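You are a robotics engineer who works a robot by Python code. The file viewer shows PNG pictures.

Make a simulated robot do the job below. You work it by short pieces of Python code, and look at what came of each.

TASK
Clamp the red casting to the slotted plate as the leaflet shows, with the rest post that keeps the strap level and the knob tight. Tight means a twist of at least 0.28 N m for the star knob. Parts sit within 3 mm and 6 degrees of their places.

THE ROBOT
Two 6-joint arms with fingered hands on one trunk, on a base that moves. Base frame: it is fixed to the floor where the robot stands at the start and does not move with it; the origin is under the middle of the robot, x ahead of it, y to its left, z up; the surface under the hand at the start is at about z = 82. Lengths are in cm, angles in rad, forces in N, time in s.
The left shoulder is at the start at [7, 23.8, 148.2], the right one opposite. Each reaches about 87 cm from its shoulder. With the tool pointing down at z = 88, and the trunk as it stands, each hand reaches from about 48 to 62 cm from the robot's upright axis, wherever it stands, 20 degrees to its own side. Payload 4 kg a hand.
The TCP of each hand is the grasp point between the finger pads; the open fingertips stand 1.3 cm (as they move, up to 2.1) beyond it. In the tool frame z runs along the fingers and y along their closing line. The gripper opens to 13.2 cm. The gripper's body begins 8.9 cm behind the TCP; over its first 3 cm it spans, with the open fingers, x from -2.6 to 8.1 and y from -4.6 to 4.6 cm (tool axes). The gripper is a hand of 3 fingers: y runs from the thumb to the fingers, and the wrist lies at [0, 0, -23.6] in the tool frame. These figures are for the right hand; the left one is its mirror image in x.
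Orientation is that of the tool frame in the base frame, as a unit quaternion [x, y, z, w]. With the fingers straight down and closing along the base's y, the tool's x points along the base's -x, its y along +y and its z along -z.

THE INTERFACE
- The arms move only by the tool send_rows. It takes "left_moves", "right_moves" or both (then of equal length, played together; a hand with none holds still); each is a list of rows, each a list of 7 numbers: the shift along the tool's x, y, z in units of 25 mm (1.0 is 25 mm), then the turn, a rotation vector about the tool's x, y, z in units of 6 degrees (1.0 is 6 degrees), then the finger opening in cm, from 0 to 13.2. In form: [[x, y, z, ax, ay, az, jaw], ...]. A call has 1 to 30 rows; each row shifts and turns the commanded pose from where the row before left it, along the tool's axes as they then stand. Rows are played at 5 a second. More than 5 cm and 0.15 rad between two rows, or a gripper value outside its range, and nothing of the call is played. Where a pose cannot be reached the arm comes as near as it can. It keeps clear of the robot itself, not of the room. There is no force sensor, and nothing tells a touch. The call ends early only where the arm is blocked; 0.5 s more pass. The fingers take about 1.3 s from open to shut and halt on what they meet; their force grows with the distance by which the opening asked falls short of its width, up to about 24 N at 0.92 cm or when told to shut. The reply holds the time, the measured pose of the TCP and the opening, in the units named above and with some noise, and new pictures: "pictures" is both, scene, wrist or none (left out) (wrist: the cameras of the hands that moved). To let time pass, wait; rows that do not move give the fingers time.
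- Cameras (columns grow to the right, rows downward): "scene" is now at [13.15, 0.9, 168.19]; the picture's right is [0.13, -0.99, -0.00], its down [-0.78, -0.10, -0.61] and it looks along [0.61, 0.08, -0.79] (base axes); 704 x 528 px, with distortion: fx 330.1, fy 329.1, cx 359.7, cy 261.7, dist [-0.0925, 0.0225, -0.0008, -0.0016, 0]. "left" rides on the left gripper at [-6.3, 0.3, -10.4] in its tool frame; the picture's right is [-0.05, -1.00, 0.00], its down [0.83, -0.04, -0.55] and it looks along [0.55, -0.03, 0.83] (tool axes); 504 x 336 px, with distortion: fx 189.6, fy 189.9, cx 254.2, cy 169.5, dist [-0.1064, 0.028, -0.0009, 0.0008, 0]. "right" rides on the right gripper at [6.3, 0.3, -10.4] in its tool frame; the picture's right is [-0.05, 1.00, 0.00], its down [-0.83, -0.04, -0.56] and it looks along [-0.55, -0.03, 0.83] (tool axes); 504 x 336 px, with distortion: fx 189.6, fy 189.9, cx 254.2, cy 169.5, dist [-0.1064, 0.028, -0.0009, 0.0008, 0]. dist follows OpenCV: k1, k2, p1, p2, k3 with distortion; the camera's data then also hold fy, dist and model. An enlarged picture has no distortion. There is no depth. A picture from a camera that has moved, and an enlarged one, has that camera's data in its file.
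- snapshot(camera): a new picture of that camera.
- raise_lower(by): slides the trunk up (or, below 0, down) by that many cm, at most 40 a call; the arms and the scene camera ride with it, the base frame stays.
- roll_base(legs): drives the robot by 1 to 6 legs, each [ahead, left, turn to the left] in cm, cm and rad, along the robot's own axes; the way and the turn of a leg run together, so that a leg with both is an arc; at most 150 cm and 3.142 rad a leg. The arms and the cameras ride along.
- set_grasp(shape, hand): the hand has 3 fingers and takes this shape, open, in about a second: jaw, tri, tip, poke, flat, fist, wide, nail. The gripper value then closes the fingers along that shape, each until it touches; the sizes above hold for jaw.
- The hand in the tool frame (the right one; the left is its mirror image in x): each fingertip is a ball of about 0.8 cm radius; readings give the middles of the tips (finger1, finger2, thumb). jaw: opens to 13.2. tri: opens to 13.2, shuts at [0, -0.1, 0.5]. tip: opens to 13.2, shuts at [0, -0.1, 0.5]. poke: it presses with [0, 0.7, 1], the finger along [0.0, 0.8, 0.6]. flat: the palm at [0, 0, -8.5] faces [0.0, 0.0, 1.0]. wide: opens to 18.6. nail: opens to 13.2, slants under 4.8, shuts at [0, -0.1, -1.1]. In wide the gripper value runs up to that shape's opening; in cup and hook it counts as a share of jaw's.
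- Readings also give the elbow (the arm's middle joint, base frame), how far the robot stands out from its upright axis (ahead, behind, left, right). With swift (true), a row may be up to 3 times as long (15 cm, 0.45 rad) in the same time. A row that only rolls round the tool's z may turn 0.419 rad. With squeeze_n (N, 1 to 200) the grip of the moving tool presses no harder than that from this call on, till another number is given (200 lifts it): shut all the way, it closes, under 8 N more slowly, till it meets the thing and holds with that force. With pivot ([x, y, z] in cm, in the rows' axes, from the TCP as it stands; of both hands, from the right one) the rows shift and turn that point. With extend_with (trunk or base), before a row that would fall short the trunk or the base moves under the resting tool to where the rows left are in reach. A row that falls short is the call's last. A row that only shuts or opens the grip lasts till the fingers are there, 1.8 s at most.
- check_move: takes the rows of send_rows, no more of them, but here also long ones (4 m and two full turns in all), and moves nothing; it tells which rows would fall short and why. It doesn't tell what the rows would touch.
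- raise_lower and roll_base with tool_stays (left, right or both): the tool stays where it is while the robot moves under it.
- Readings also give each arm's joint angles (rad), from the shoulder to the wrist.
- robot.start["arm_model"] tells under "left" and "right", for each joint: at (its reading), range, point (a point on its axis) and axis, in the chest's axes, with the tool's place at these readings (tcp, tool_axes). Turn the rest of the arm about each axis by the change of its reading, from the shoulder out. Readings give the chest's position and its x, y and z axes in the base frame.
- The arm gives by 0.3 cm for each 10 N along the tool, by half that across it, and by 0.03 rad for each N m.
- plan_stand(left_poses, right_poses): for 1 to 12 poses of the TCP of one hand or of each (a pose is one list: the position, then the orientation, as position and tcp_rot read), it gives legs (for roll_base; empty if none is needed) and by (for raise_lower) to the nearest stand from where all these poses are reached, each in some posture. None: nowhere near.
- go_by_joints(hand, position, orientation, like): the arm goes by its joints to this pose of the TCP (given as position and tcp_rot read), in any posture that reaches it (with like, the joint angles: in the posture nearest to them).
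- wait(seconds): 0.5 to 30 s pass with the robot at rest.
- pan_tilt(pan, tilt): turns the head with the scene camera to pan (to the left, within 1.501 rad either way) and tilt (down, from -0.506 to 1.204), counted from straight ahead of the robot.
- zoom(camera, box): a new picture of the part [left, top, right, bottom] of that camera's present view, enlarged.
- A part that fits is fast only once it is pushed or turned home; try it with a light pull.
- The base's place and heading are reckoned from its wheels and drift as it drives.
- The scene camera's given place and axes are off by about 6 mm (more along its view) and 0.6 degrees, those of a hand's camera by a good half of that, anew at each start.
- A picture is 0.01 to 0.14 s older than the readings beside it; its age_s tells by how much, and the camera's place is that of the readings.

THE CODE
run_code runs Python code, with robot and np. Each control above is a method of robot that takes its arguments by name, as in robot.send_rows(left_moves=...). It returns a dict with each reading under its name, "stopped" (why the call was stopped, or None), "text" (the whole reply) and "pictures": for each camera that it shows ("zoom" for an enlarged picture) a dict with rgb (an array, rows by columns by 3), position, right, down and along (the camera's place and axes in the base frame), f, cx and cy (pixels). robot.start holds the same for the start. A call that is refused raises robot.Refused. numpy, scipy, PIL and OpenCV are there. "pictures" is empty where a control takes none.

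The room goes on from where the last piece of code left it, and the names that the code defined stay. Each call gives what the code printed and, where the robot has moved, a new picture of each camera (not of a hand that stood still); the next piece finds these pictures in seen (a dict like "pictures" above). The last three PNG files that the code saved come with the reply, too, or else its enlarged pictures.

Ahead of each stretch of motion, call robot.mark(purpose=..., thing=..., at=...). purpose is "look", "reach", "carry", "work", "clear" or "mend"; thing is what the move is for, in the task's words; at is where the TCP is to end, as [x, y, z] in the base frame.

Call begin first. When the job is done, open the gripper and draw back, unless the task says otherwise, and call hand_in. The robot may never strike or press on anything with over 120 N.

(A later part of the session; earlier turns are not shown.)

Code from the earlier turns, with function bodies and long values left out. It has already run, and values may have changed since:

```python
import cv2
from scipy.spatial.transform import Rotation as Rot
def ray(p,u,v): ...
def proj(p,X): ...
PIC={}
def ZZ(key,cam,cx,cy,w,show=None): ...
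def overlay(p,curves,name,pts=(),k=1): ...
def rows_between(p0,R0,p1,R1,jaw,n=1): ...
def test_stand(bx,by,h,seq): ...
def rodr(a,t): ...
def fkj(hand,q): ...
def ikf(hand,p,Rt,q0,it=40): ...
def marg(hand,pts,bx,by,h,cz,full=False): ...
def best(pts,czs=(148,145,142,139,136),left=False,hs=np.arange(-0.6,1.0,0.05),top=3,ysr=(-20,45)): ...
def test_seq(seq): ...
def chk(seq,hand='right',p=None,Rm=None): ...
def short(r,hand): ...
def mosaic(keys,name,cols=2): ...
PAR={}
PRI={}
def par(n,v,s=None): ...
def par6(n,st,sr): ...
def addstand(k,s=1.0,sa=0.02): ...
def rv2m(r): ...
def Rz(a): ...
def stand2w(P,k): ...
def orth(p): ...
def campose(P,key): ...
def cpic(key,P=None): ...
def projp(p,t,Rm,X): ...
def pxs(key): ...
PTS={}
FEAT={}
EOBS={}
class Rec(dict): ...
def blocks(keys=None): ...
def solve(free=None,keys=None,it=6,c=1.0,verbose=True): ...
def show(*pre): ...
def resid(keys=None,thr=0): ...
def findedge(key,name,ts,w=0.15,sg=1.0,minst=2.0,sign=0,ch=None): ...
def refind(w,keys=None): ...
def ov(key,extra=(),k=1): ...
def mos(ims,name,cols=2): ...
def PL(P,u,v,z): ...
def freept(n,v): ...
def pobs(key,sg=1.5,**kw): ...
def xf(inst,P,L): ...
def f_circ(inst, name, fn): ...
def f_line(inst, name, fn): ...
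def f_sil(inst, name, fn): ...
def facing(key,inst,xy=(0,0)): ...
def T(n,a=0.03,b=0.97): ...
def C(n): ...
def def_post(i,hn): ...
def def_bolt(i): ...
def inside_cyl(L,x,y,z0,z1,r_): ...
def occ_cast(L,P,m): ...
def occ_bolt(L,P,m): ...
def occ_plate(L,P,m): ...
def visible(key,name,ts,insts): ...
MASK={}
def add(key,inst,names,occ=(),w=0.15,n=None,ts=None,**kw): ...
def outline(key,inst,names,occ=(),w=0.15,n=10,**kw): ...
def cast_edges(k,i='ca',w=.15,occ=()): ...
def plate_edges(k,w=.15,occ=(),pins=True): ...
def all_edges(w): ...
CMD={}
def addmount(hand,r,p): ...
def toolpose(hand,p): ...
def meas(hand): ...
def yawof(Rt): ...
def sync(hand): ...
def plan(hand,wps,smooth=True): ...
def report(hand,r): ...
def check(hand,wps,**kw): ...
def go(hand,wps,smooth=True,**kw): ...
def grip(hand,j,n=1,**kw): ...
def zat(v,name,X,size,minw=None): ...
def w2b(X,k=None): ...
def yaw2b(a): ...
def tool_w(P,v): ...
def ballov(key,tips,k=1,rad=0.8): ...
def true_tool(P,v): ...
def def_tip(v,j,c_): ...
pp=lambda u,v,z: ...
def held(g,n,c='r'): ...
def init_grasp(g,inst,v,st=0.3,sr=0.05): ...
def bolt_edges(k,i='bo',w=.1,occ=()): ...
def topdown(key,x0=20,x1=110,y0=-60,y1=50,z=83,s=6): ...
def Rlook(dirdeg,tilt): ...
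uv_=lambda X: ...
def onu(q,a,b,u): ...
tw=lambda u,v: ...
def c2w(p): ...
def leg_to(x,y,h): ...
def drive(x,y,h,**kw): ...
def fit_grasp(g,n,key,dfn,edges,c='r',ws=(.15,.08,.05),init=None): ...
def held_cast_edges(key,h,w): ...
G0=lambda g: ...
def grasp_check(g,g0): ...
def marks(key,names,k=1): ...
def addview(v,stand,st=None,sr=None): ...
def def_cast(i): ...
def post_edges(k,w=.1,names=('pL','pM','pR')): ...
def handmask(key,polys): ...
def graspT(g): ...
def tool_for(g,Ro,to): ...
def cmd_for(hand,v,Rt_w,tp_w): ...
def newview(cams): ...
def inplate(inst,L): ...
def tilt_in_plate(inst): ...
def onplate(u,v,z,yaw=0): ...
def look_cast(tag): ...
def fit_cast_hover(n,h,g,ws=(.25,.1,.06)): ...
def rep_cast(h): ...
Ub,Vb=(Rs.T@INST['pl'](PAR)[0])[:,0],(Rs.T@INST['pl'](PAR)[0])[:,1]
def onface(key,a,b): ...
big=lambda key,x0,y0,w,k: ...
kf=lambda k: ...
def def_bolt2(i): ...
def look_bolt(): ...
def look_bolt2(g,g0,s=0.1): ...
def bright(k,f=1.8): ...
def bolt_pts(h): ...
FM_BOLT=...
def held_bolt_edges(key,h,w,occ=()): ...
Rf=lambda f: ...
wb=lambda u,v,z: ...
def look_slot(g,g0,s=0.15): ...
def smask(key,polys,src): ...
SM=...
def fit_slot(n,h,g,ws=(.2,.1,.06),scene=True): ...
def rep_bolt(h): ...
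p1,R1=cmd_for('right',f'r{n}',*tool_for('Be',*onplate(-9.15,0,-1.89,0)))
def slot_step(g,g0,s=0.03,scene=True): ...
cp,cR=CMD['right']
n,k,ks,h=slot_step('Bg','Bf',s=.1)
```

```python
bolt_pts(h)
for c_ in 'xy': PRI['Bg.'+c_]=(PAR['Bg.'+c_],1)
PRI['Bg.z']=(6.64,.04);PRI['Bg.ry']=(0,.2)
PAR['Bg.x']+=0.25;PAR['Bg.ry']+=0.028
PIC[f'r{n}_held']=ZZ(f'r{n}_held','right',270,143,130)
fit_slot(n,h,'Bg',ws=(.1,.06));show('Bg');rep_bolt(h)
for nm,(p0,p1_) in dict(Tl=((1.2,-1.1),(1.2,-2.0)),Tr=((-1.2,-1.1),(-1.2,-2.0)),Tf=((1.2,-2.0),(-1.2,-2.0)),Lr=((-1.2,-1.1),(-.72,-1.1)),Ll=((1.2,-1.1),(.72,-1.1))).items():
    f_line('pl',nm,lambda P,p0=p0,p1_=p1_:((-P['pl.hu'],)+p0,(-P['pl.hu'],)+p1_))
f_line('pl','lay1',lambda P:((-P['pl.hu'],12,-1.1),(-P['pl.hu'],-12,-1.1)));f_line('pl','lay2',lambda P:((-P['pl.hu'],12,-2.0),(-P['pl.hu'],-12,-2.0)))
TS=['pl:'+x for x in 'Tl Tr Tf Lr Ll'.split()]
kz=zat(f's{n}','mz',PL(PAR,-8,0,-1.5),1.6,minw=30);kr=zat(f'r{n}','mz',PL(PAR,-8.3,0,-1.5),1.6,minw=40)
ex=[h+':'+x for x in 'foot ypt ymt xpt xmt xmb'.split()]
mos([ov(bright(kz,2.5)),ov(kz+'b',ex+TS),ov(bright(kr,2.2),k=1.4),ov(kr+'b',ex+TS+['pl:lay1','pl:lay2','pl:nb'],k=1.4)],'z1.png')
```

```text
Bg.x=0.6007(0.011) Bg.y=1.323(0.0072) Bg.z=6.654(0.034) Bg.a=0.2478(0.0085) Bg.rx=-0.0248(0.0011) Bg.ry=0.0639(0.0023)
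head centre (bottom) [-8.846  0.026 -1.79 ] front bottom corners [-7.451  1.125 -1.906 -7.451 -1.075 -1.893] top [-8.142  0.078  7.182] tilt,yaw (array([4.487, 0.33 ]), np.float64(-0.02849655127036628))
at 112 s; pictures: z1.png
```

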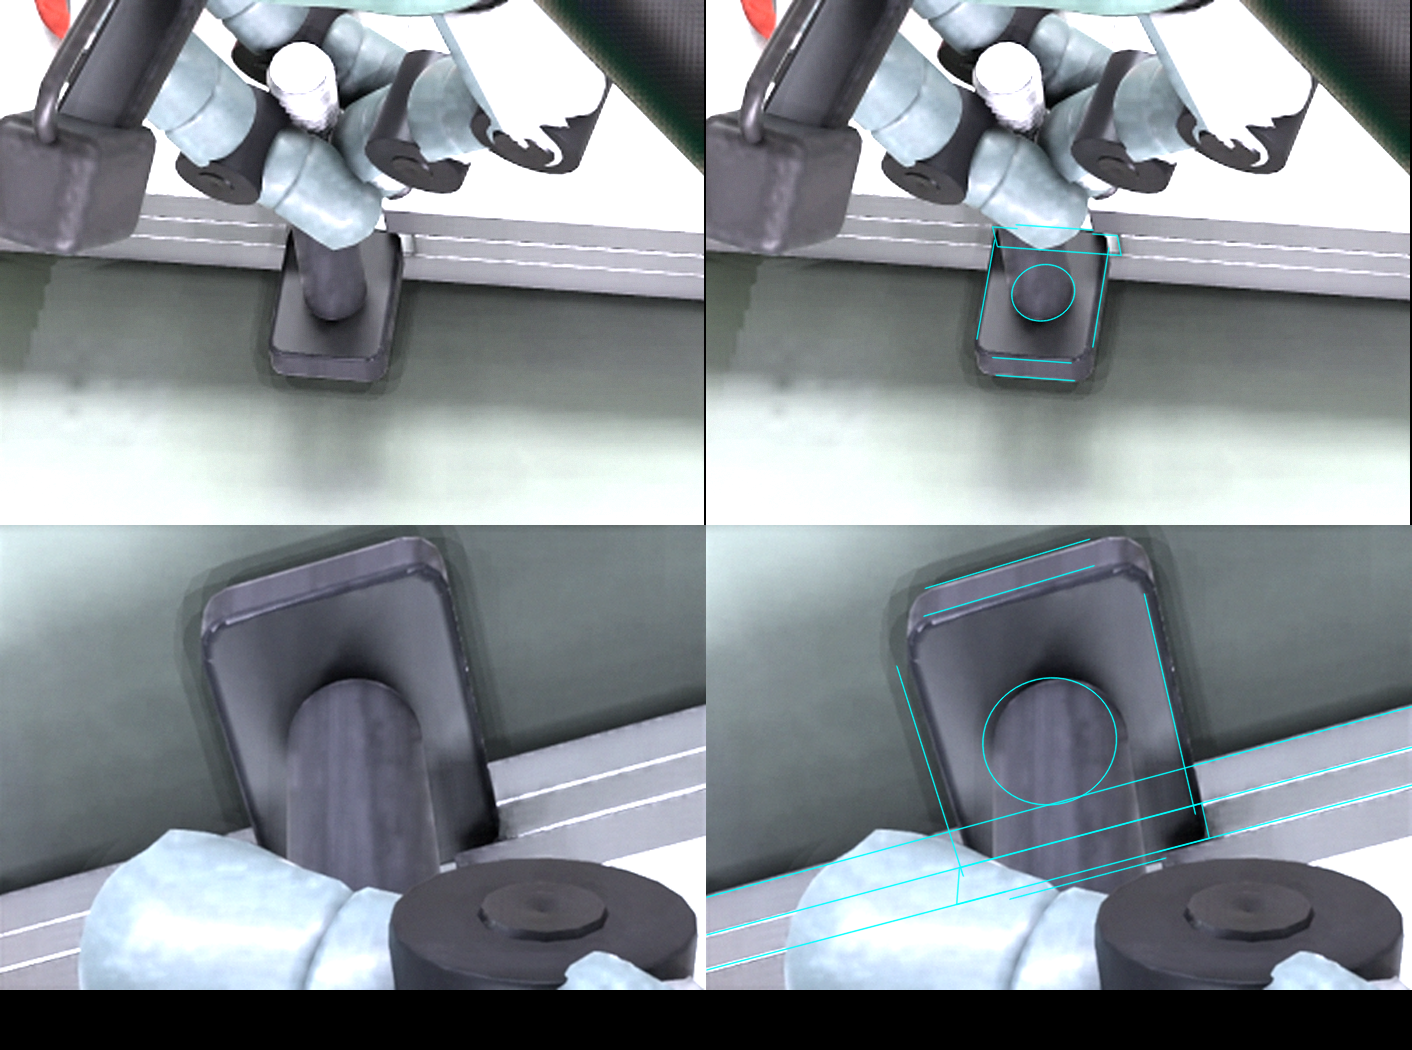

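```python
cp,cR=CMD['right']
robot.mark(purpose='mend',thing='T-bolt',at=[float(x) for x in cp-0.7*Ub])
r=go('right',[(cp-0.7*Ub-0.1*Vb+[0,0,-0.05],cR,.15,.35)],smooth=False,pictures='none')
n,k,ks,h=slot_step('Bh','Bg',s=.1)
PIC[f'r{n}_held']=ZZ(f'r{n}_held','right',270,143,130);kr=ZZ(f'r{n}_mz','right',268,122,56);kz=zat(f's{n}','mz',PL(PAR,-8.5,0,-1.5),1.6,minw=30);kr=f'r{n}_mz'
ex=[h+':'+x for x in 'foot ypt ymt xpt xmt xmb'.split()]
mos([ov(bright(kz,2.5)),ov(kz+'b',ex+TS),ov(bright(kr,2.2),k=1.4),ov(kr+'b',ex+TS+['pl:lay1','pl:lay2','pl:nb'],k=1.4)],'z1.png')
```

```text
t 114.0 stopped None | meas [48.129 20.999 90.372] yaw -32.31 tilt [-1.955 -2.011] | meas-cmd [0.013 0.075 0.044] [-0.175  0.101 -0.15 ] 
   read [48.18, 21.06, 90.31] grip 0.01 tips [[1.21, 0.06, 0.3], [-1.18, 0.01, 0.43], [0.01, -0.21, 0.18]] q [0.131, -0.026, 0.0, 1.454, -0.04, -1.628, -0.501] chest [-1.97, 19.82, 148.02]
at 114 s; pictures: scene, right, z1.png
```

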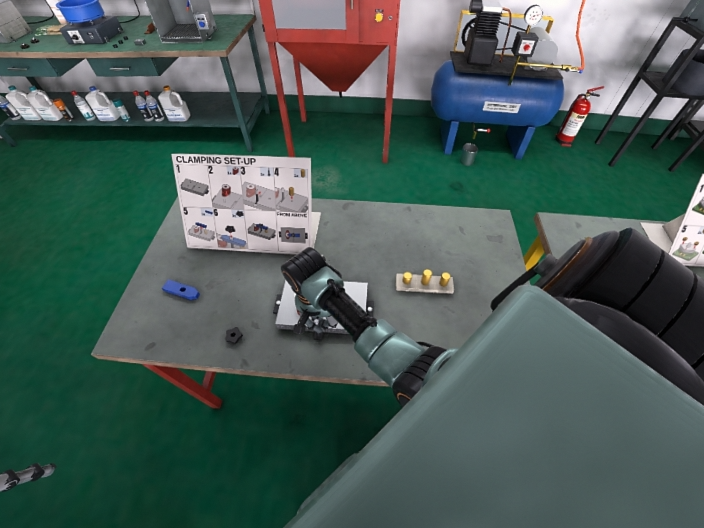

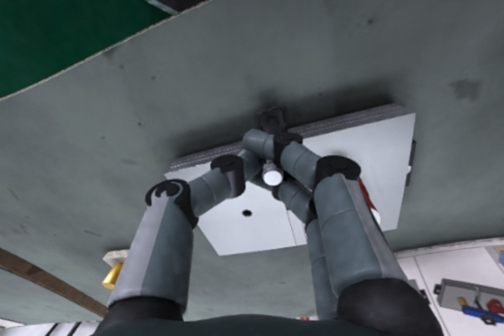

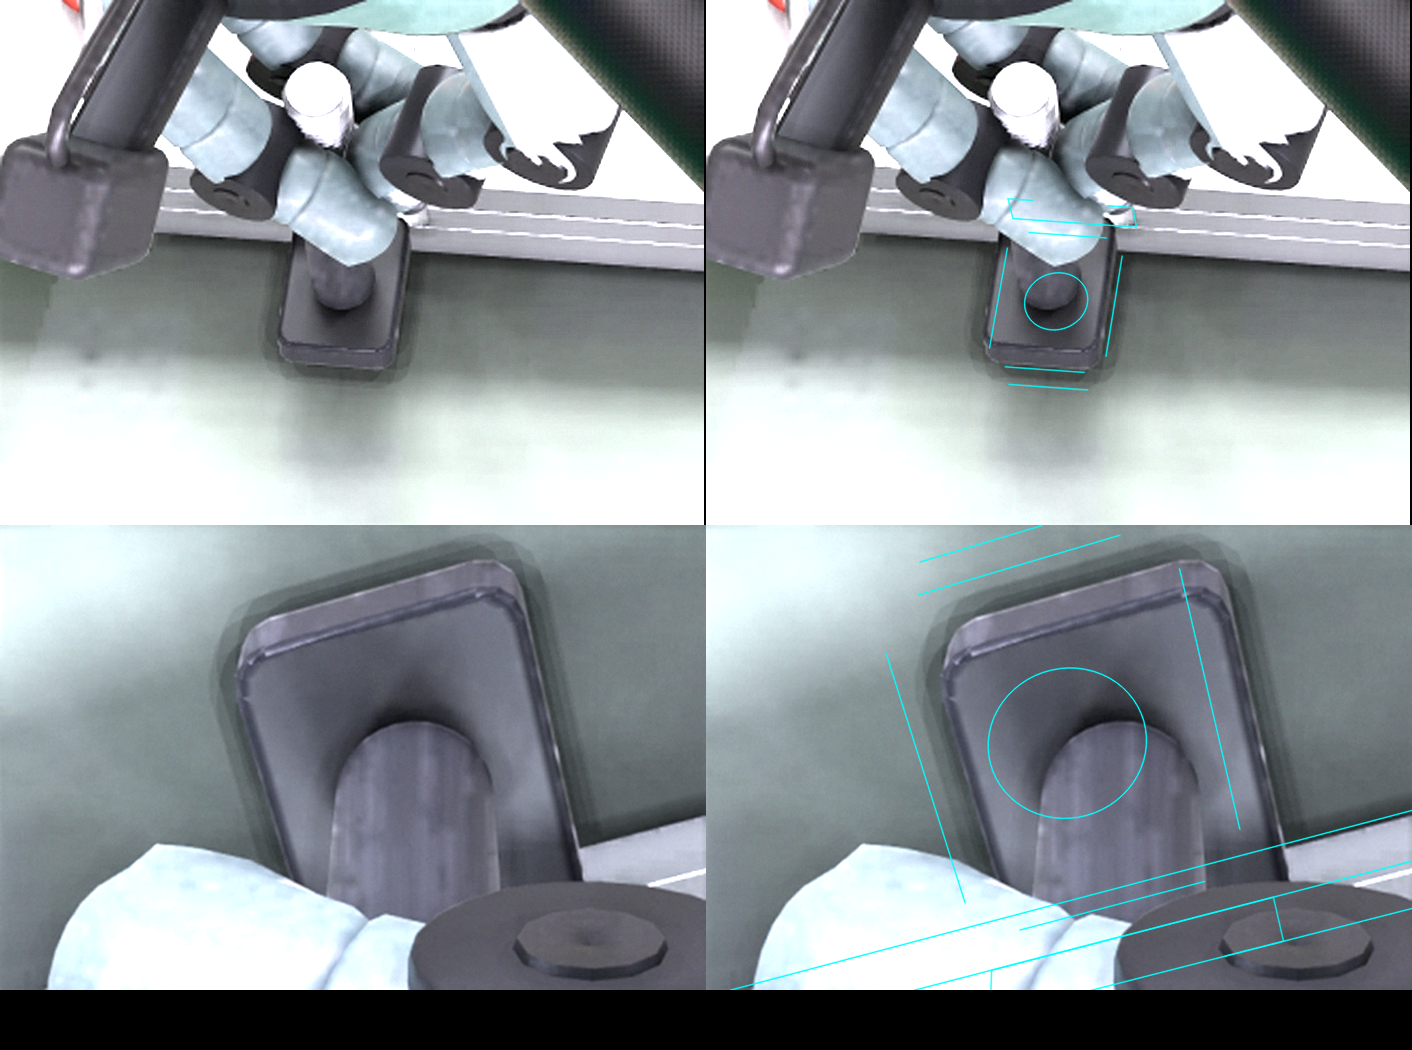

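```python
def manual(key,name,pts,k=1.4,off=(0,525),sg=0.5):
    t,Rm=campose(PAR,key);tt=np.linspace(-.3,1.3,321);Pp=projp(PIC[key],t,Rm,FEAT[name](PAR,t,tt));E=(np.array(pts,float)-off+.5)/k-.5
    ii=[int(np.argmin(np.linalg.norm(Pp[:-1]-e,axis=1))) for e in E];Tn=Pp[np.array(ii)+1]-Pp[ii];N=np.c_[Tn[:,1],-Tn[:,0]];N/=np.linalg.norm(N,axis=1)[:,None]
    EOBS[(key,name)]=dict(t=tt[ii],E=E,N=N,sg=sg,args=None)
def head_tight(kr,h,w=.035):
    add(kr,h,'ymt ypt',w=w,ts=np.linspace(.05,.65,10),sg=.7);add(kr,h,'xmb',w=w,n=10,sg=.7);add(kr,h,'silL silR',w=w,ts=np.linspace(.03,.22,6),sg=1);add(kr,h,'foot',w=w,ts=np.linspace(.38,.62,8),sg=1)
for c_ in ('x','y','rx','ry'): PRI['Bh.'+c_]=(PAR['Bf.'+c_],1 if c_ in 'xy' else .2);PAR['Bh.'+c_]=PAR['Bf.'+c_]
PRI['Bh.z']=(6.64,.05)
kf=lambda k:k.split('_')[0] in (f'r{n}',f's{n}');fr=lambda m:m.startswith(('Bh.',f'vr{n}.',f'vs{n}.'))
for w in (.15,.08):
    add(f'r{n}_held',h,'top',w=w,n=24,sg=1.5)
    for kk in ('plateB','plateC','mouth'): plate_edges(f'r{n}_{kk}',w=w,occ=(h,),pins=False)
    plate_edges(f's{n}_plate',w=min(w,.1),pins=False)
    manual(kr,h+':ymt',[(240,695),(267,785),(295,878)]);manual(kr,h+':ypt',[(533,630),(557,740),(581,848)]);manual(kr,h+':xmb',[(265,618),(370,590),(478,561)])
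    solve(fr,kf,c=3,verbose=False)
rep_bolt(h);head_tight(kr,h);outline(kz,h,'ypt ymt ypb ymb xmb',('pl',),w=.04,n=10)
for kk in [kk for kk in EOBS if kk[0]==kz]:
    o=EOBS[kk];o['sg']=1.5
solve(fr,kf,verbose=False);rep_bolt(h);show('Bh')
def ovb(key,f,extra=(),k=1):
    o=PIC[key]['rgb'];PIC[key]['rgb']=np.clip(o.astype(float)*f,0,255).astype(np.uint8);im=ov(key,extra,k);PIC[key]['rgb']=o;return im
mos([ovb(kz,2.5,TS),ovb(kr,2.2,['pl:lay2','pl:nb'],1.4)],'z1.png')
```

```text
head centre (bottom) [-9.021  0.263 -1.947] front bottom corners [-7.619  1.36  -1.907 -7.623 -0.838 -1.994] top [-8.999 -0.092  7.046] tilt,yaw (array([ 0.142, -2.261]), np.float64(-0.1116326235560434))
head centre (bottom) [-9.04   0.244 -1.926] front bottom corners [-7.641  1.345 -1.889 -7.64  -0.854 -1.972] top [-9.013 -0.098  7.067] tilt,yaw (array([ 0.171, -2.178]), np.float64(0.0461786424829431))
Bh.x=0.1386(0.0083) Bh.y=1.787(0.0039) Bh.z=6.664(0.029) Bh.a=0.2471(0.005) Bh.rx=-0.086(0.0009) Bh.ry=0.0011(0.0018)
at 114 s; pictures: z1.png
```

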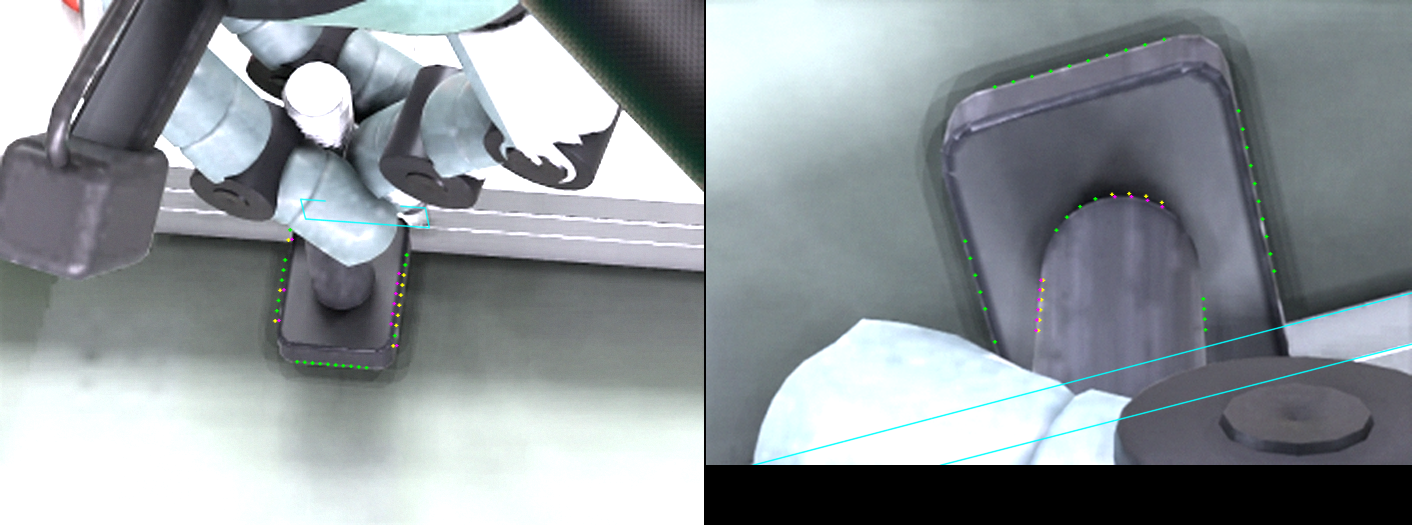

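```python
Ro,to=onplate(-9.1,-0.04,-1.92,0);Ro=Ro@Rot.from_euler('x',-0.3,degrees=True).as_matrix()
p1,R1=cmd_for('right',f'r{n}',*tool_for('Bh',Ro,to));cp,cR=CMD['right'];print(p1-cp,np.degrees(Rot.from_matrix(R1@cR.T).as_rotvec()))
r=go('right',[(p1,R1,.15,.5,.03)],smooth=False,pictures='none')
def slot_meas(g,g0,big=False):
    global kr,kz
    n,k,ks,h=slot_step(g,g0,s=.1)
    for c_ in ('x','y','rx','ry'): PRI[f'{g}.{c_}']=(PAR[f'{g}.{c_}'],1 if c_ in 'xy' else .2)
    PRI[g+'.z']=(PAR[g+'.z'],.04)
    ZZ(f'r{n}_held','right',270,143,130);kr=f'r{n}_mz';ZZ(kr,'right',268,120,56);kz=zat(f's{n}','mz',xf(h,PAR,[0.5,0,.5]),1.6,minw=30)
    kf=lambda k:k.split('_')[0] in (f'r{n}',f's{n}');fr=lambda m:m.startswith((g+'.',f'vr{n}.',f'vs{n}.'))
    for w in (.15,.08):
        add(f'r{n}_held',h,'top',w=w,n=24,sg=1.5)
        for kk in ('plateB','plateC','mouth'): plate_edges(f'r{n}_{kk}',w=w,occ=(h,),pins=False)
        plate_edges(f's{n}_plate',w=min(w,.1),pins=False);solve(fr,kf,c=3,verbose=False)
    return n,h,fr,kf
n,h,fr,kf=slot_meas('Bi','Bh')
ex=[h+':'+x for x in 'foot ypt ymt xmt xmb silL silR'.split()]
mos([ovb(kz,2.5,TS),ovb(kr,2.2,ex+['pl:lay2','pl:nb'],1.4)],'z1.png');rep_bolt(h)
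```

```text
[-0.074  0.033  0.063] [-2.409  0.61  -0.043]
t 115.1 stopped None | meas [48.149 21.084 90.455] yaw -32.32 tilt [-2.501 -4.014] | meas-cmd [0.107 0.127 0.065] [ 0.225  0.033 -0.11 ] 
   read [48.12, 21.04, 90.54] grip 0.01 tips [[1.21, 0.06, 0.3], [-1.18, 0.01, 0.43], [-0.01, -0.06, 0.09]] q [0.15, -0.042, 0.0, 1.429, -0.082, -1.653, -0.499] chest [-1.98, 19.8, 148.02]
head centre (bottom) [-9.158  0.133 -1.84 ] front bottom corners [-7.757  1.232 -1.839 -7.758 -0.967 -1.874] top [-9.05  -0.011  7.159] tilt,yaw (array([ 0.683, -0.919]), np.float64(-0.02843290285784614))
at 115 s; pictures: scene, z1.png
```

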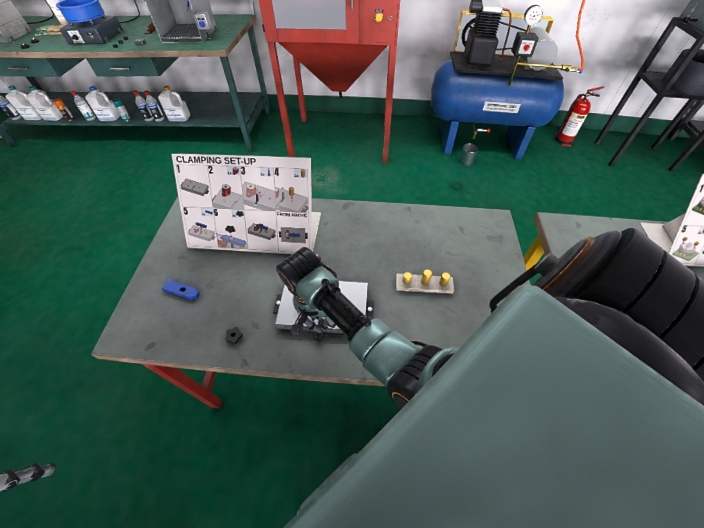

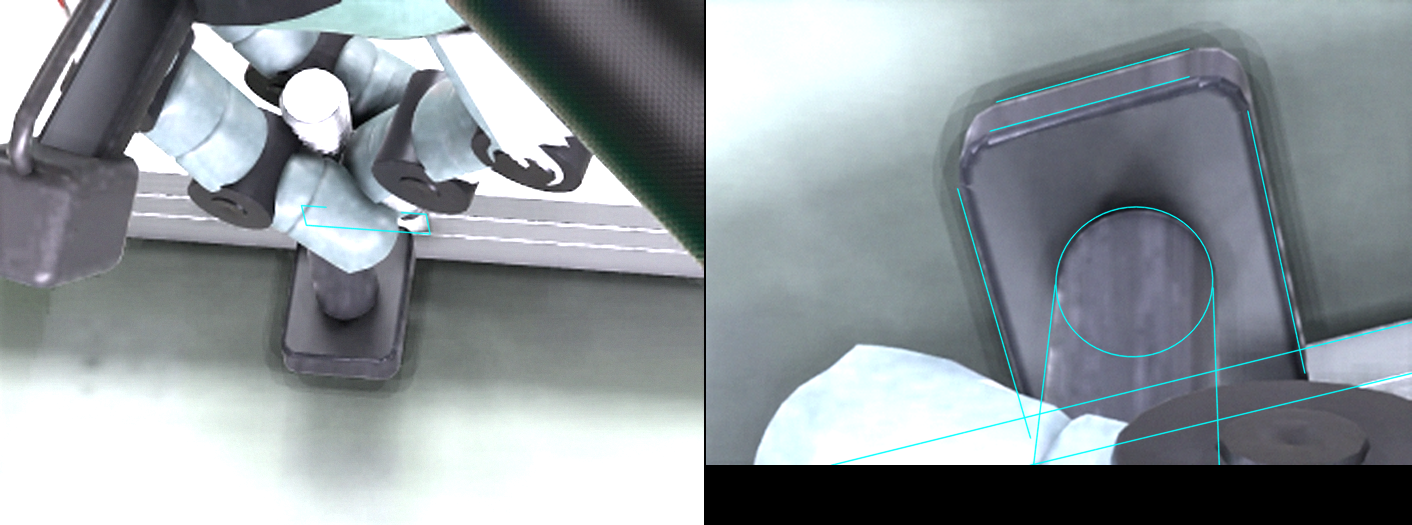

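```python
cp,cR=CMD['right']
robot.mark(purpose='work',thing='T-bolt',at=[float(x) for x in cp+9.3*Ub])
r=go('right',[(cp+0.14*Ub-0.19*Vb+[0,0,-0.09],cR,.15,.5)],smooth=False,pictures='none')
n,h,fr,kf=slot_meas('Bj','Bi');head_tight(kr,h,.06);solve(fr,kf,verbose=False);head_tight(kr,h,.03);solve(fr,kf,verbose=False)
ex=[h+':'+x for x in 'foot ypt ymt xmt xmb silL silR'.split()]
mos([ovb(kz,2.5,TS),ovb(kr,2.2,ex+['pl:lay2','pl:nb'],1.4)],'z1.png');rep_bolt(h);show('Bj')
```

```text
t 115.5 stopped None | meas [48.136 20.736 90.467] yaw -32.44 tilt [-2.529 -4.168] | meas-cmd [0.021 0.003 0.166] [ 0.065  0.053 -0.23 ] 
   read [48.18, 20.72, 90.5] grip 0.01 tips [[1.21, 0.06, 0.3], [-1.18, 0.01, 0.43], [-0.01, -0.06, 0.09]] q [0.148, -0.035, 0.0, 1.431, -0.075, -1.651, -0.499] chest [-1.97, 19.82, 148.02]
head centre (bottom) [-8.958 -0.069 -1.855] front bottom corners [-7.553  1.024 -1.839 -7.562 -1.175 -1.875] top [-8.947 -0.218  7.144] tilt,yaw (array([ 0.068, -0.947]), np.float64(-0.24562551785337833))
Bj.x=0.1893(0.0081) Bj.y=1.907(0.0043) Bj.z=6.617(0.029) Bj.a=0.2424(0.0053) Bj.rx=-0.1023(0.0009) Bj.ry=0.0053(0.0018)
at 116 s; pictures: scene, z1.png
```

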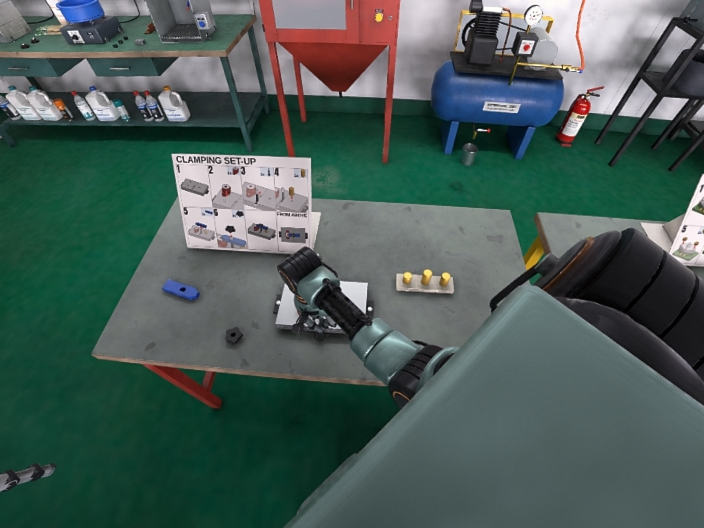

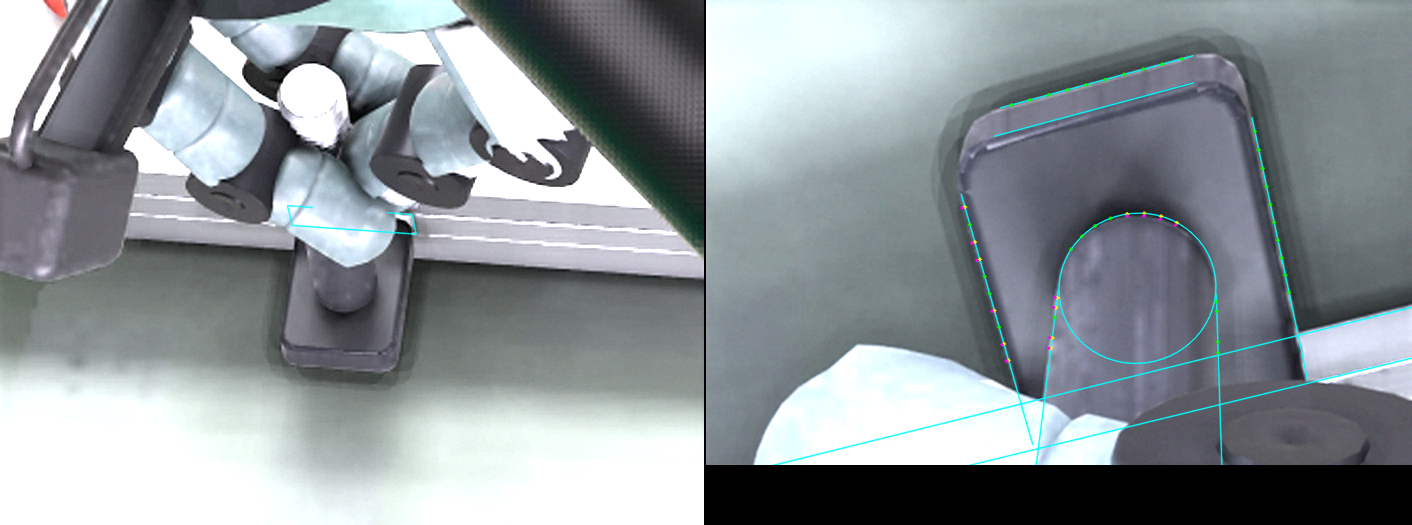

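```python
cp,cR=CMD['right'];b=cp+0.04*Vb+[0,0,-0.1]
r=go('right',[(b,cR,.15,.5),(b+0.05*Ub,cR,.15,.5),(b+0.65*Ub,cR,.15,.2)],smooth=False,pictures='none')
n,h,fr,kf=slot_meas('Bk','Bj')
ex=[h+':'+x for x in 'foot ypt ymt xmt xmb silL silR'.split()]
mos([ovb(kz,2.5,TS),ovb(kr,2.2,ex+['pl:lay2','pl:nb'],1.4)],'z1.png');rep_bolt(h);show('Bk')
```

```text
t 116.8 stopped None | meas [48.843 20.641 90.106] yaw -32.24 tilt [-2.559 -4.122] | meas-cmd [ 0.098  0.073 -0.095] [ 0.12   0.097 -0.033] 
   read [48.69, 20.7, 90.33] grip 0.01 tips [[1.21, 0.06, 0.3], [-1.18, 0.01, 0.43], [-0.01, -0.06, 0.09]] q [0.166, -0.026, 0.0, 1.405, -0.066, -1.644, -0.501] chest [-1.99, 19.81, 148.02]
head centre (bottom) [-9.03   0.027 -1.966] front bottom corners [-7.626  1.118 -2.065 -7.644 -1.082 -2.104] top [-8.266 -0.139  7.   ] tilt,yaw (array([ 4.859, -1.056]), np.float64(-0.3729773661352846))
Bk.x=0.8143(0.36) Bk.y=1.776(0.33) Bk.z=6.625(0.039) Bk.a=0.2424(0.03) Bk.rx=-0.0831(0.037) Bk.ry=0.0868(0.04)
at 117 s; pictures: scene, right, z1.png
```

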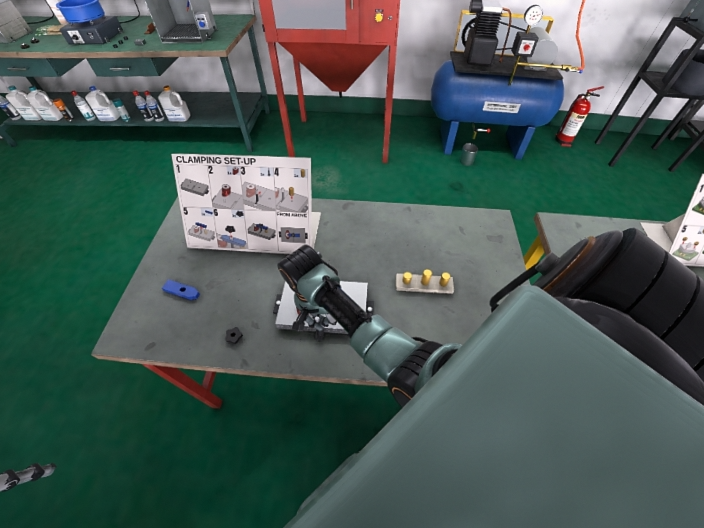

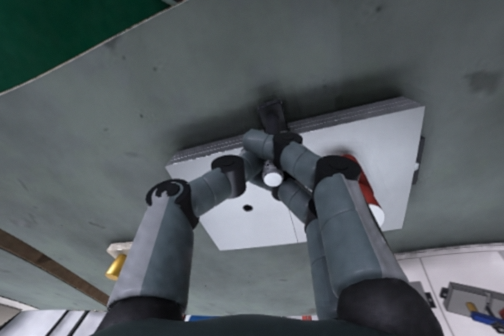

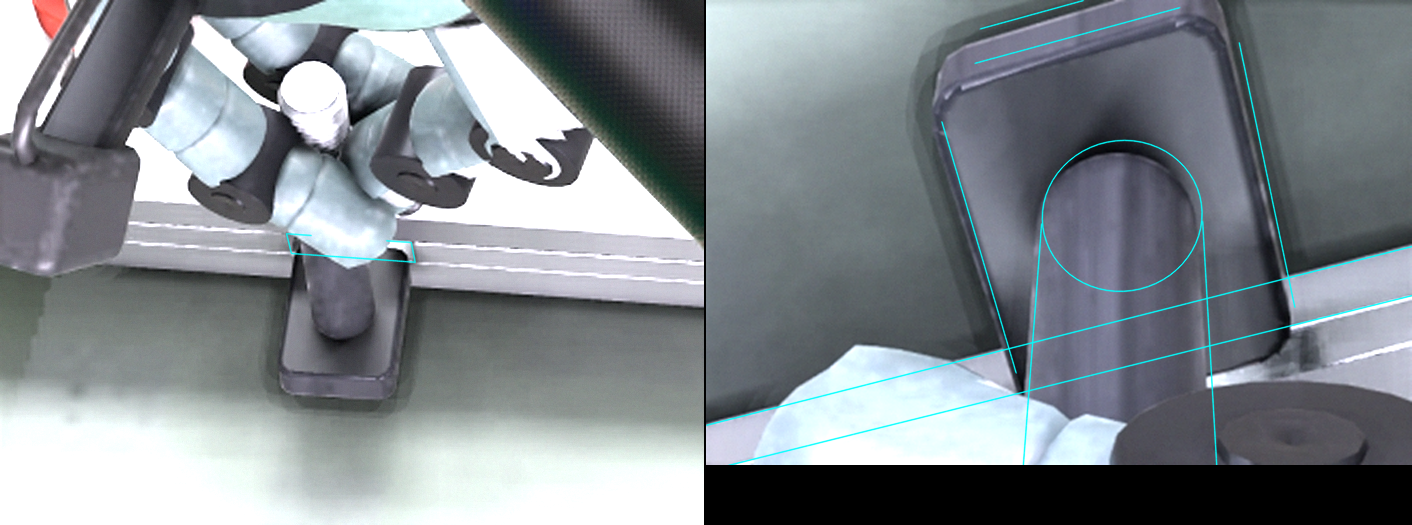

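```python
cp,cR=CMD['right']
r=go('right',[(cp+[0,0,0.16],cR,.15,.06)],smooth=False,pictures='none')
n,h,fr,kf=slot_meas('Bl','Bk')
ex=[h+':'+x for x in 'foot ypt ymt xmt xmb silL silR'.split()]
mos([ovb(kz,2.5,TS),ovb(kr,2.2,['pl:lay2','pl:nb','pl:lay1'],1.4)],'z1.png');rep_bolt(h);show('Bl')
```

```text
t 117.5 stopped None | meas [48.748 20.592 90.355] yaw -32.27 tilt [-2.629 -4.155] | meas-cmd [ 0.003  0.024 -0.006] [ 0.086  0.165 -0.063] 
   read [48.66, 20.64, 90.42] grip 0.01 tips [[1.21, 0.06, 0.3], [-1.18, 0.01, 0.43], [-0.01, -0.06, 0.09]] q [0.166, -0.026, 0.0, 1.412, -0.066, -1.648, -0.501] chest [-1.98, 19.81, 148.02]
head centre (bottom) [-9.145 -0.001 -1.885] front bottom corners [-7.742  1.089 -1.999 -7.762 -1.11  -2.047] top [-8.256 -0.203  7.069] tilt,yaw (array([ 5.658, -1.282]), np.float64(-0.3942442460245747))
Bl.x=0.9319(0.3) Bl.y=1.771(0.31) Bl.z=6.63(0.039) Bl.a=0.2423(0.03) Bl.rx=-0.0832(0.035) Bl.ry=0.1004(0.034)
at 118 s; pictures: scene, z1.png
```

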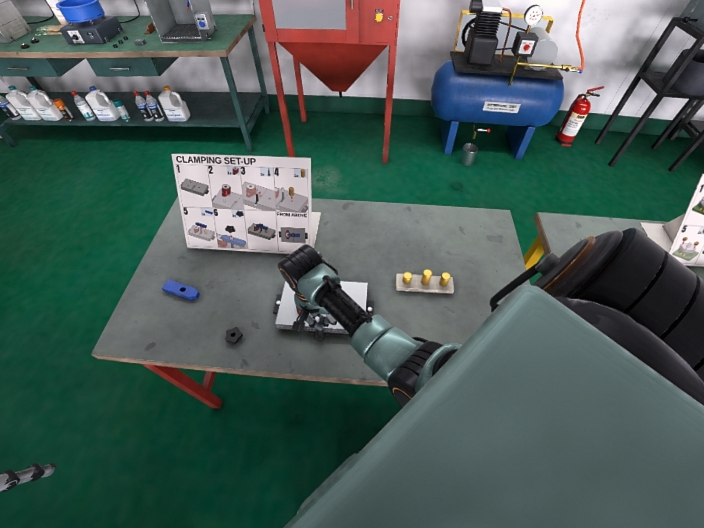

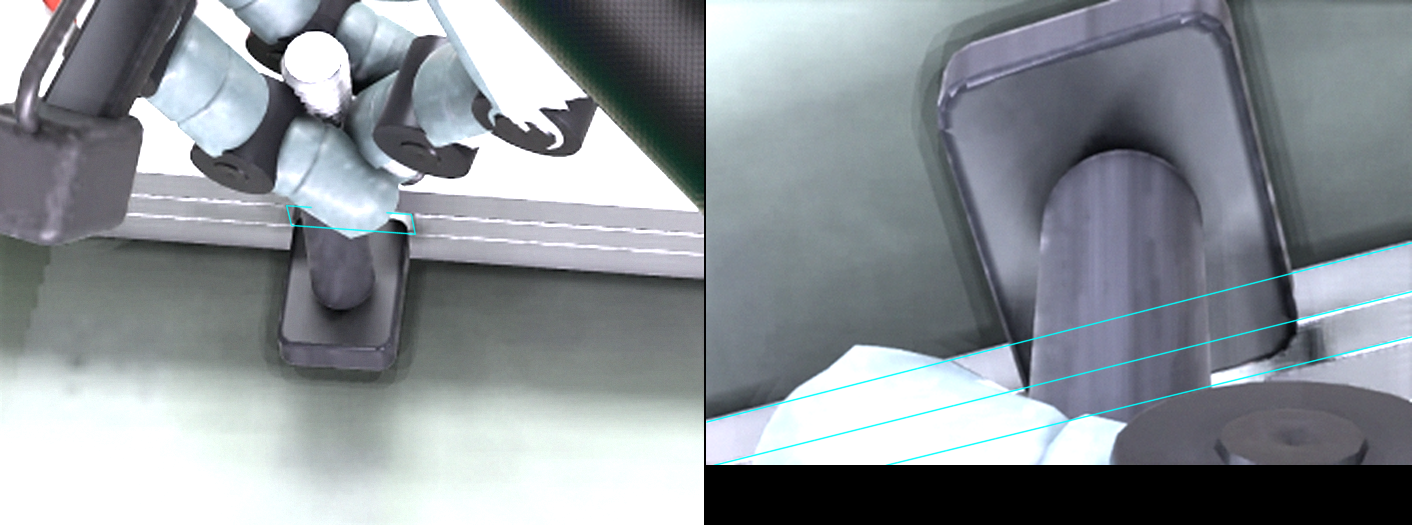

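```python
cp,cR=CMD['right']
r=go('right',[(cp+[0,0,0.12],cR,.15,.04)],smooth=False,pictures='none')
n,h,fr,kf=slot_meas('Bm','Bl')
mos([ovb(kz,2.5,TS),ovb(kr,2.2,['pl:lay2','pl:nb','pl:lay1'],1.4)],'z1.png');rep_bolt(h);show('Bm')
```

```text
t 118.2 stopped None | meas [48.771 20.648 90.638] yaw -32.25 tilt [-2.563 -4.021] | meas-cmd [0.026 0.08  0.157] [ 0.221  0.101 -0.042] 
   read [48.69, 20.71, 90.59] grip 0.01 tips [[1.21, 0.06, 0.3], [-1.18, 0.01, 0.43], [-0.01, -0.06, 0.09]] q [0.164, -0.026, 0.0, 1.417, -0.066, -1.653, -0.501] chest [-1.98, 19.81, 148.02]
head centre (bottom) [-9.157  0.017 -1.716] front bottom corners [-7.755  1.107 -1.834 -7.774 -1.093 -1.874] top [-8.272 -0.154  7.239] tilt,yaw (array([ 5.633, -1.085]), np.float64(-0.3875161642455747))
Bm.x=0.9136(0.3) Bm.y=1.753(0.32) Bm.z=6.633(0.039) Bm.a=0.2423(0.03) Bm.rx=-0.0808(0.035) Bm.ry=0.0976(0.034)
at 118 s; pictures: scene, z1.png
```

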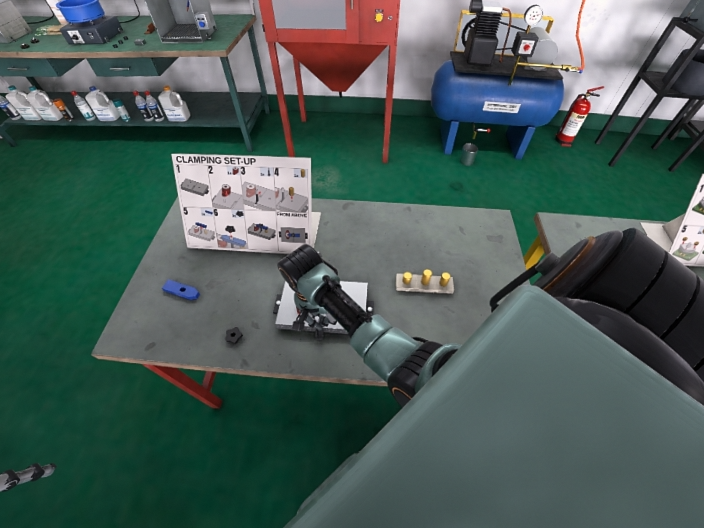

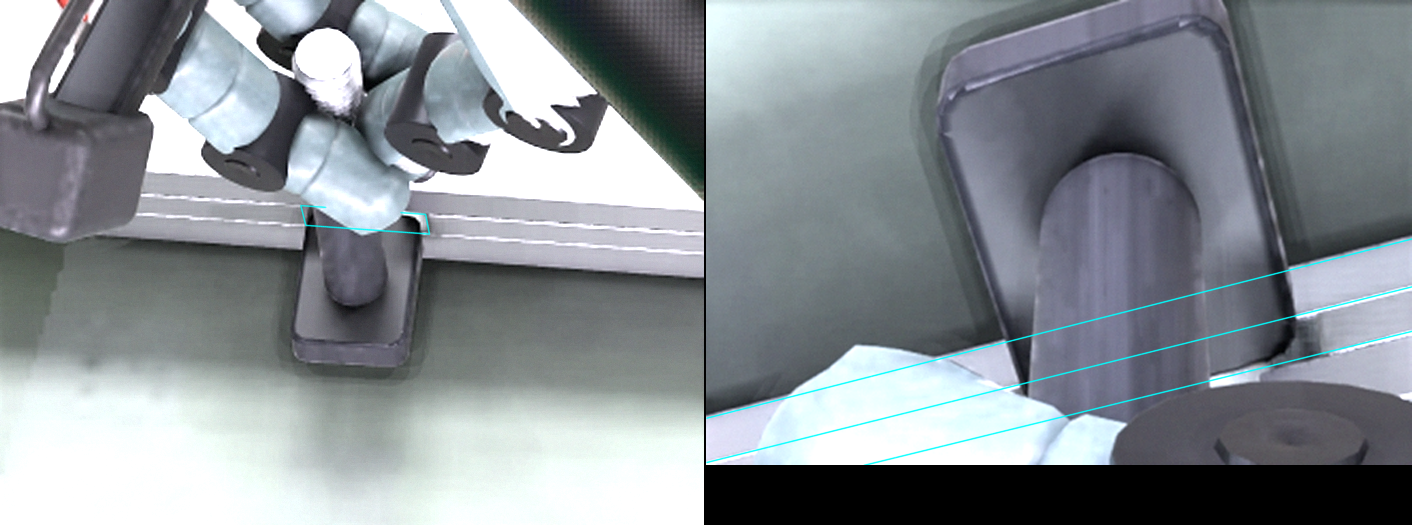

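```python
for it in range(2):
    manual(kr,h+':ymt',[(942,135),(980,250),(1020,370)],off=(706,0));manual(kr,h+':ypt',[(1240,65),(1268,185),(1295,305)],off=(706,0));manual(kr,h+':xmb',[(975,45),(1040,23),(1100,3)],off=(706,0))
    solve(fr,kf,c=3,verbose=False)
rep_bolt(h);head_tight(kr,h,.03);solve(fr,kf,verbose=False);rep_bolt(h);show('Bm')
print('front top corners',inplate(h,[[1.4,1.1,.72],[1.4,-1.1,.72]]))
k2=f'r{n}_mz2';ZZ(k2,'right',275,128,30);k3=zat(f's{n}','mz2',PL(PAR,-7.6,0,-1.5),.5,minw=16)
ex=[h+':'+x for x in 'ypt ymt xpt'.split()]
mos([ovb(k3,2.5),ovb(k3,2.5,ex+TS),ovb(k2,2.4,k=1.4),ovb(k2,2.4,ex+TS,1.4)],'z1.png')
```

```text
head centre (bottom) [-8.971  0.012 -1.759] front bottom corners [-7.598  1.141 -1.848 -7.554 -1.058 -1.893] top [-8.25  -0.16   7.211] tilt,yaw (array([ 4.59 , -1.089]), np.float64(1.2239204103400234))
head centre (bottom) [-8.976  0.005 -1.703] front bottom corners [-7.599  1.131 -1.788 -7.56  -1.068 -1.831] top [-8.288 -0.159  7.269] tilt,yaw (array([ 4.375, -1.041]), np.float64(1.1017510371289094))
Bm.x=0.7359(0.0075) Bm.y=1.789(0.0034) Bm.z=6.618(0.026) Bm.a=0.2673(0.0058) Bm.rx=-0.0852(0.0009) Bm.ry=0.0759(0.0019)
front top corners [[-7.544  1.118 -1.07 ]
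 [-7.505 -1.081 -1.113]]
at 118 s; pictures: z1.png
```

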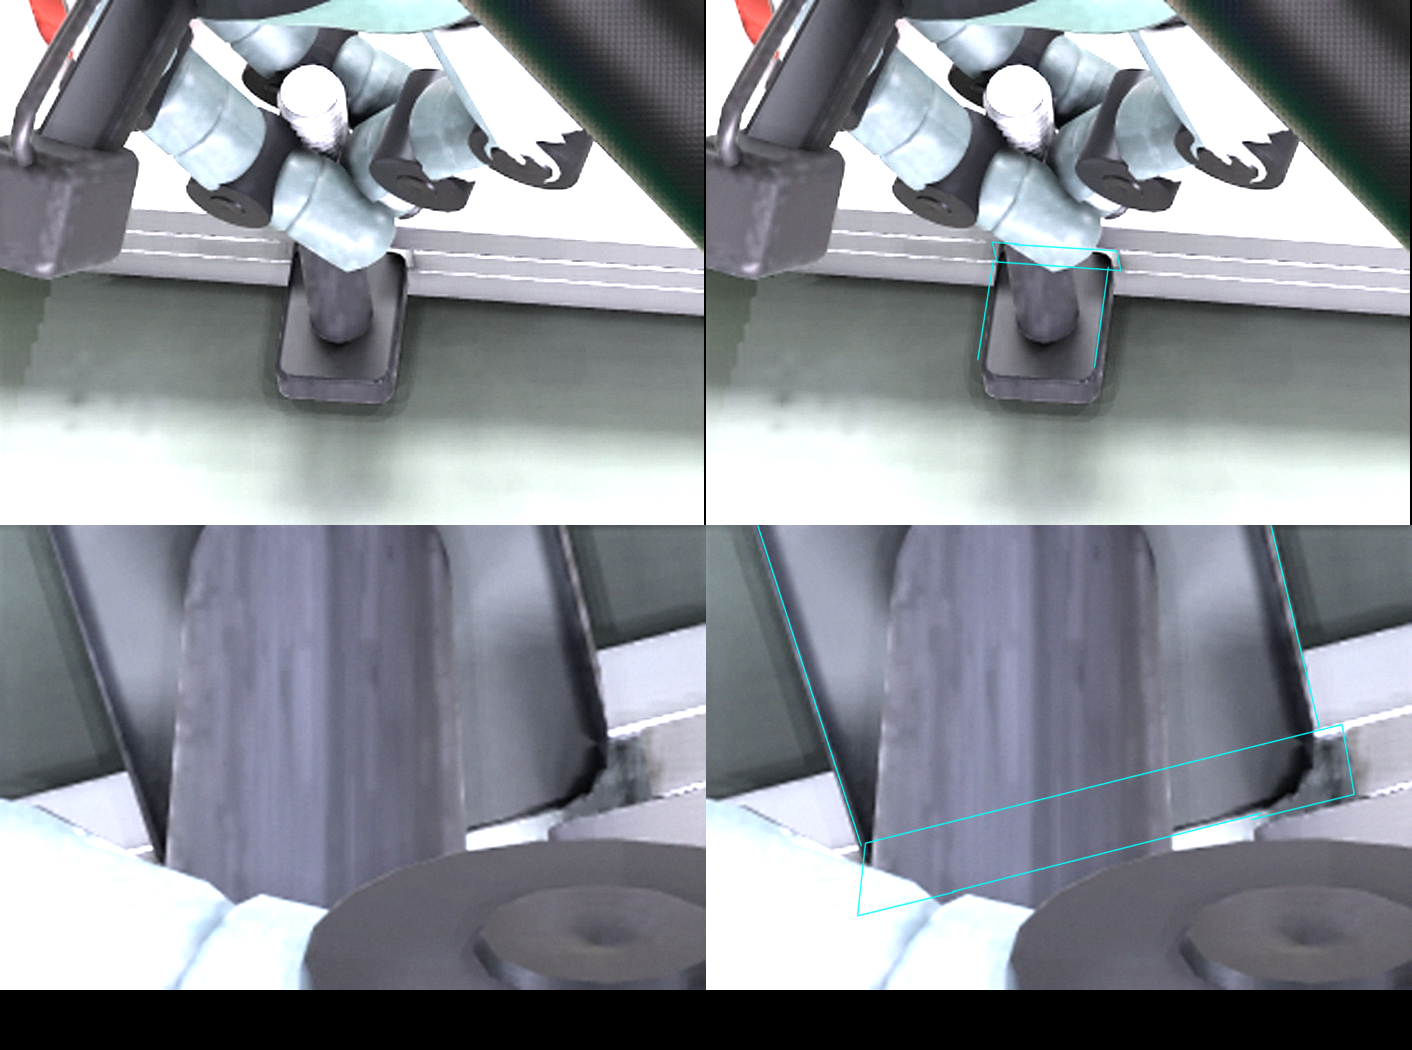

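```python
PTS['bo.c']=lambda P:xf('bo',P,[0,0,P['bo.h']])
be=['bo:'+x for x in 'top thr foot silL silR ypt ymt xpt xmt ypb ymb xpb xmb'.split()]
k5='r5_bolt'
for w in (.4,.25,.12,.06):
    add(k5,'bo','silL silR',w=w,n=10);add(k5,'bo','thr',w=w,n=20);outline(k5,'bo','ypt ymt xpt xmt ypb ymb xpb xmb',w=w,n=8)
    solve(lambda m:m.startswith('vr5.'),lambda k:k==k5,c=3,verbose=False)
solve(lambda m:m.startswith(('vr5.','B.hh')),lambda k:k==k5,verbose=False);show('B.hh')
a=ovb(k5,2.5,be,3)[0:420,830:1400];b=ovb(k5,2.5,k=3)[0:420,830:1400]
c_=ovb('s16_posts',2.5,k=6)[1380:1800,3080:3650];d_=ovb('r4_bolt',2.5,k=3)[130:550,850:1420]
mos([a,b,c_,d_],'z1.png')
```

```text
B.hh=0.7895(0.013)
at 118 s; pictures: z1.png
```

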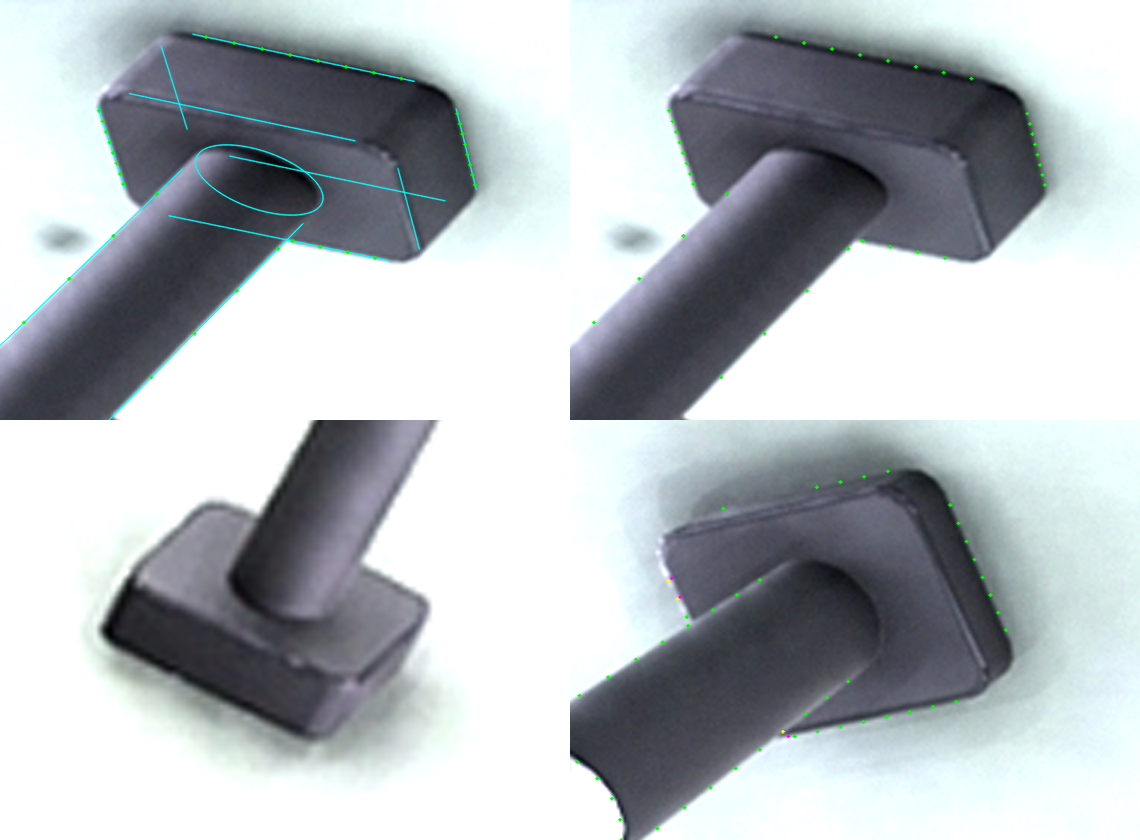

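```python
def headshot():
    return robot.zoom(camera='right',box=[236,94,300,137])['pictures']['zoom']
ref=headshot();g_ref=cv2.cvtColor(ref['rgb'],cv2.COLOR_RGB2GRAY).astype(np.float32)
ims=[];Rg,tg=graspT('Bm');t_,Rm_=campose(PAR,f'r{n}_full');ref_c=dict(ref);ref_c.update(position=t_,right=Rm_[:,0],down=Rm_[:,1],along=Rm_[:,2])
c0=proj(ref_c,xf(h,PAR,[-0.8,0,.8]))[0].astype(int);print(c0,ref['f'])
tpl=g_ref[max(0,c0[1]-55):c0[1]+45,c0[0]-95:c0[0]+95];o0=np.array([c0[0]-95,max(0,c0[1]-55)])
def headshift():
    p=headshot();g=cv2.cvtColor(p['rgb'],cv2.COLOR_RGB2GRAY).astype(np.float32);m=cv2.matchTemplate(g,tpl,cv2.TM_CCOEFF_NORMED);_,sc_,_,loc=cv2.minMaxLoc(m)
    ims.append(np.clip(p['rgb']*2.2,0,255).astype(np.uint8));return (np.array(loc)-o0)*17.5/p['f'],sc_
for i in range(6):
    cp,cR=CMD['right'];r=go('right',[(cp+[0,0,-0.04],cR,.15,.04)],smooth=False,pictures='none')
    d,sc_=headshift();print('   shift',d,round(sc_,2))
    if d[1]>0.1: break
mos(ims,'z1.png',3)
```

```text
[273 135] 1415.4
t 118.5 stopped None | meas [48.792 20.636 90.638] yaw -32.25 tilt [-2.557 -4.03 ] | meas-cmd [0.047 0.069 0.197] [ 0.212  0.095 -0.043] 
   read [48.72, 20.71, 90.58] grip 0.01 tips [[1.21, 0.06, 0.3], [-1.18, 0.01, 0.43], [-0.01, -0.06, 0.09]] q [0.164, -0.026, 0.0, 1.417, -0.066, -1.653, -0.501] chest [-1.96, 19.81, 148.02]
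   shift [0.087 0.334] 0.91
at 119 s; pictures: scene, z1.png
```

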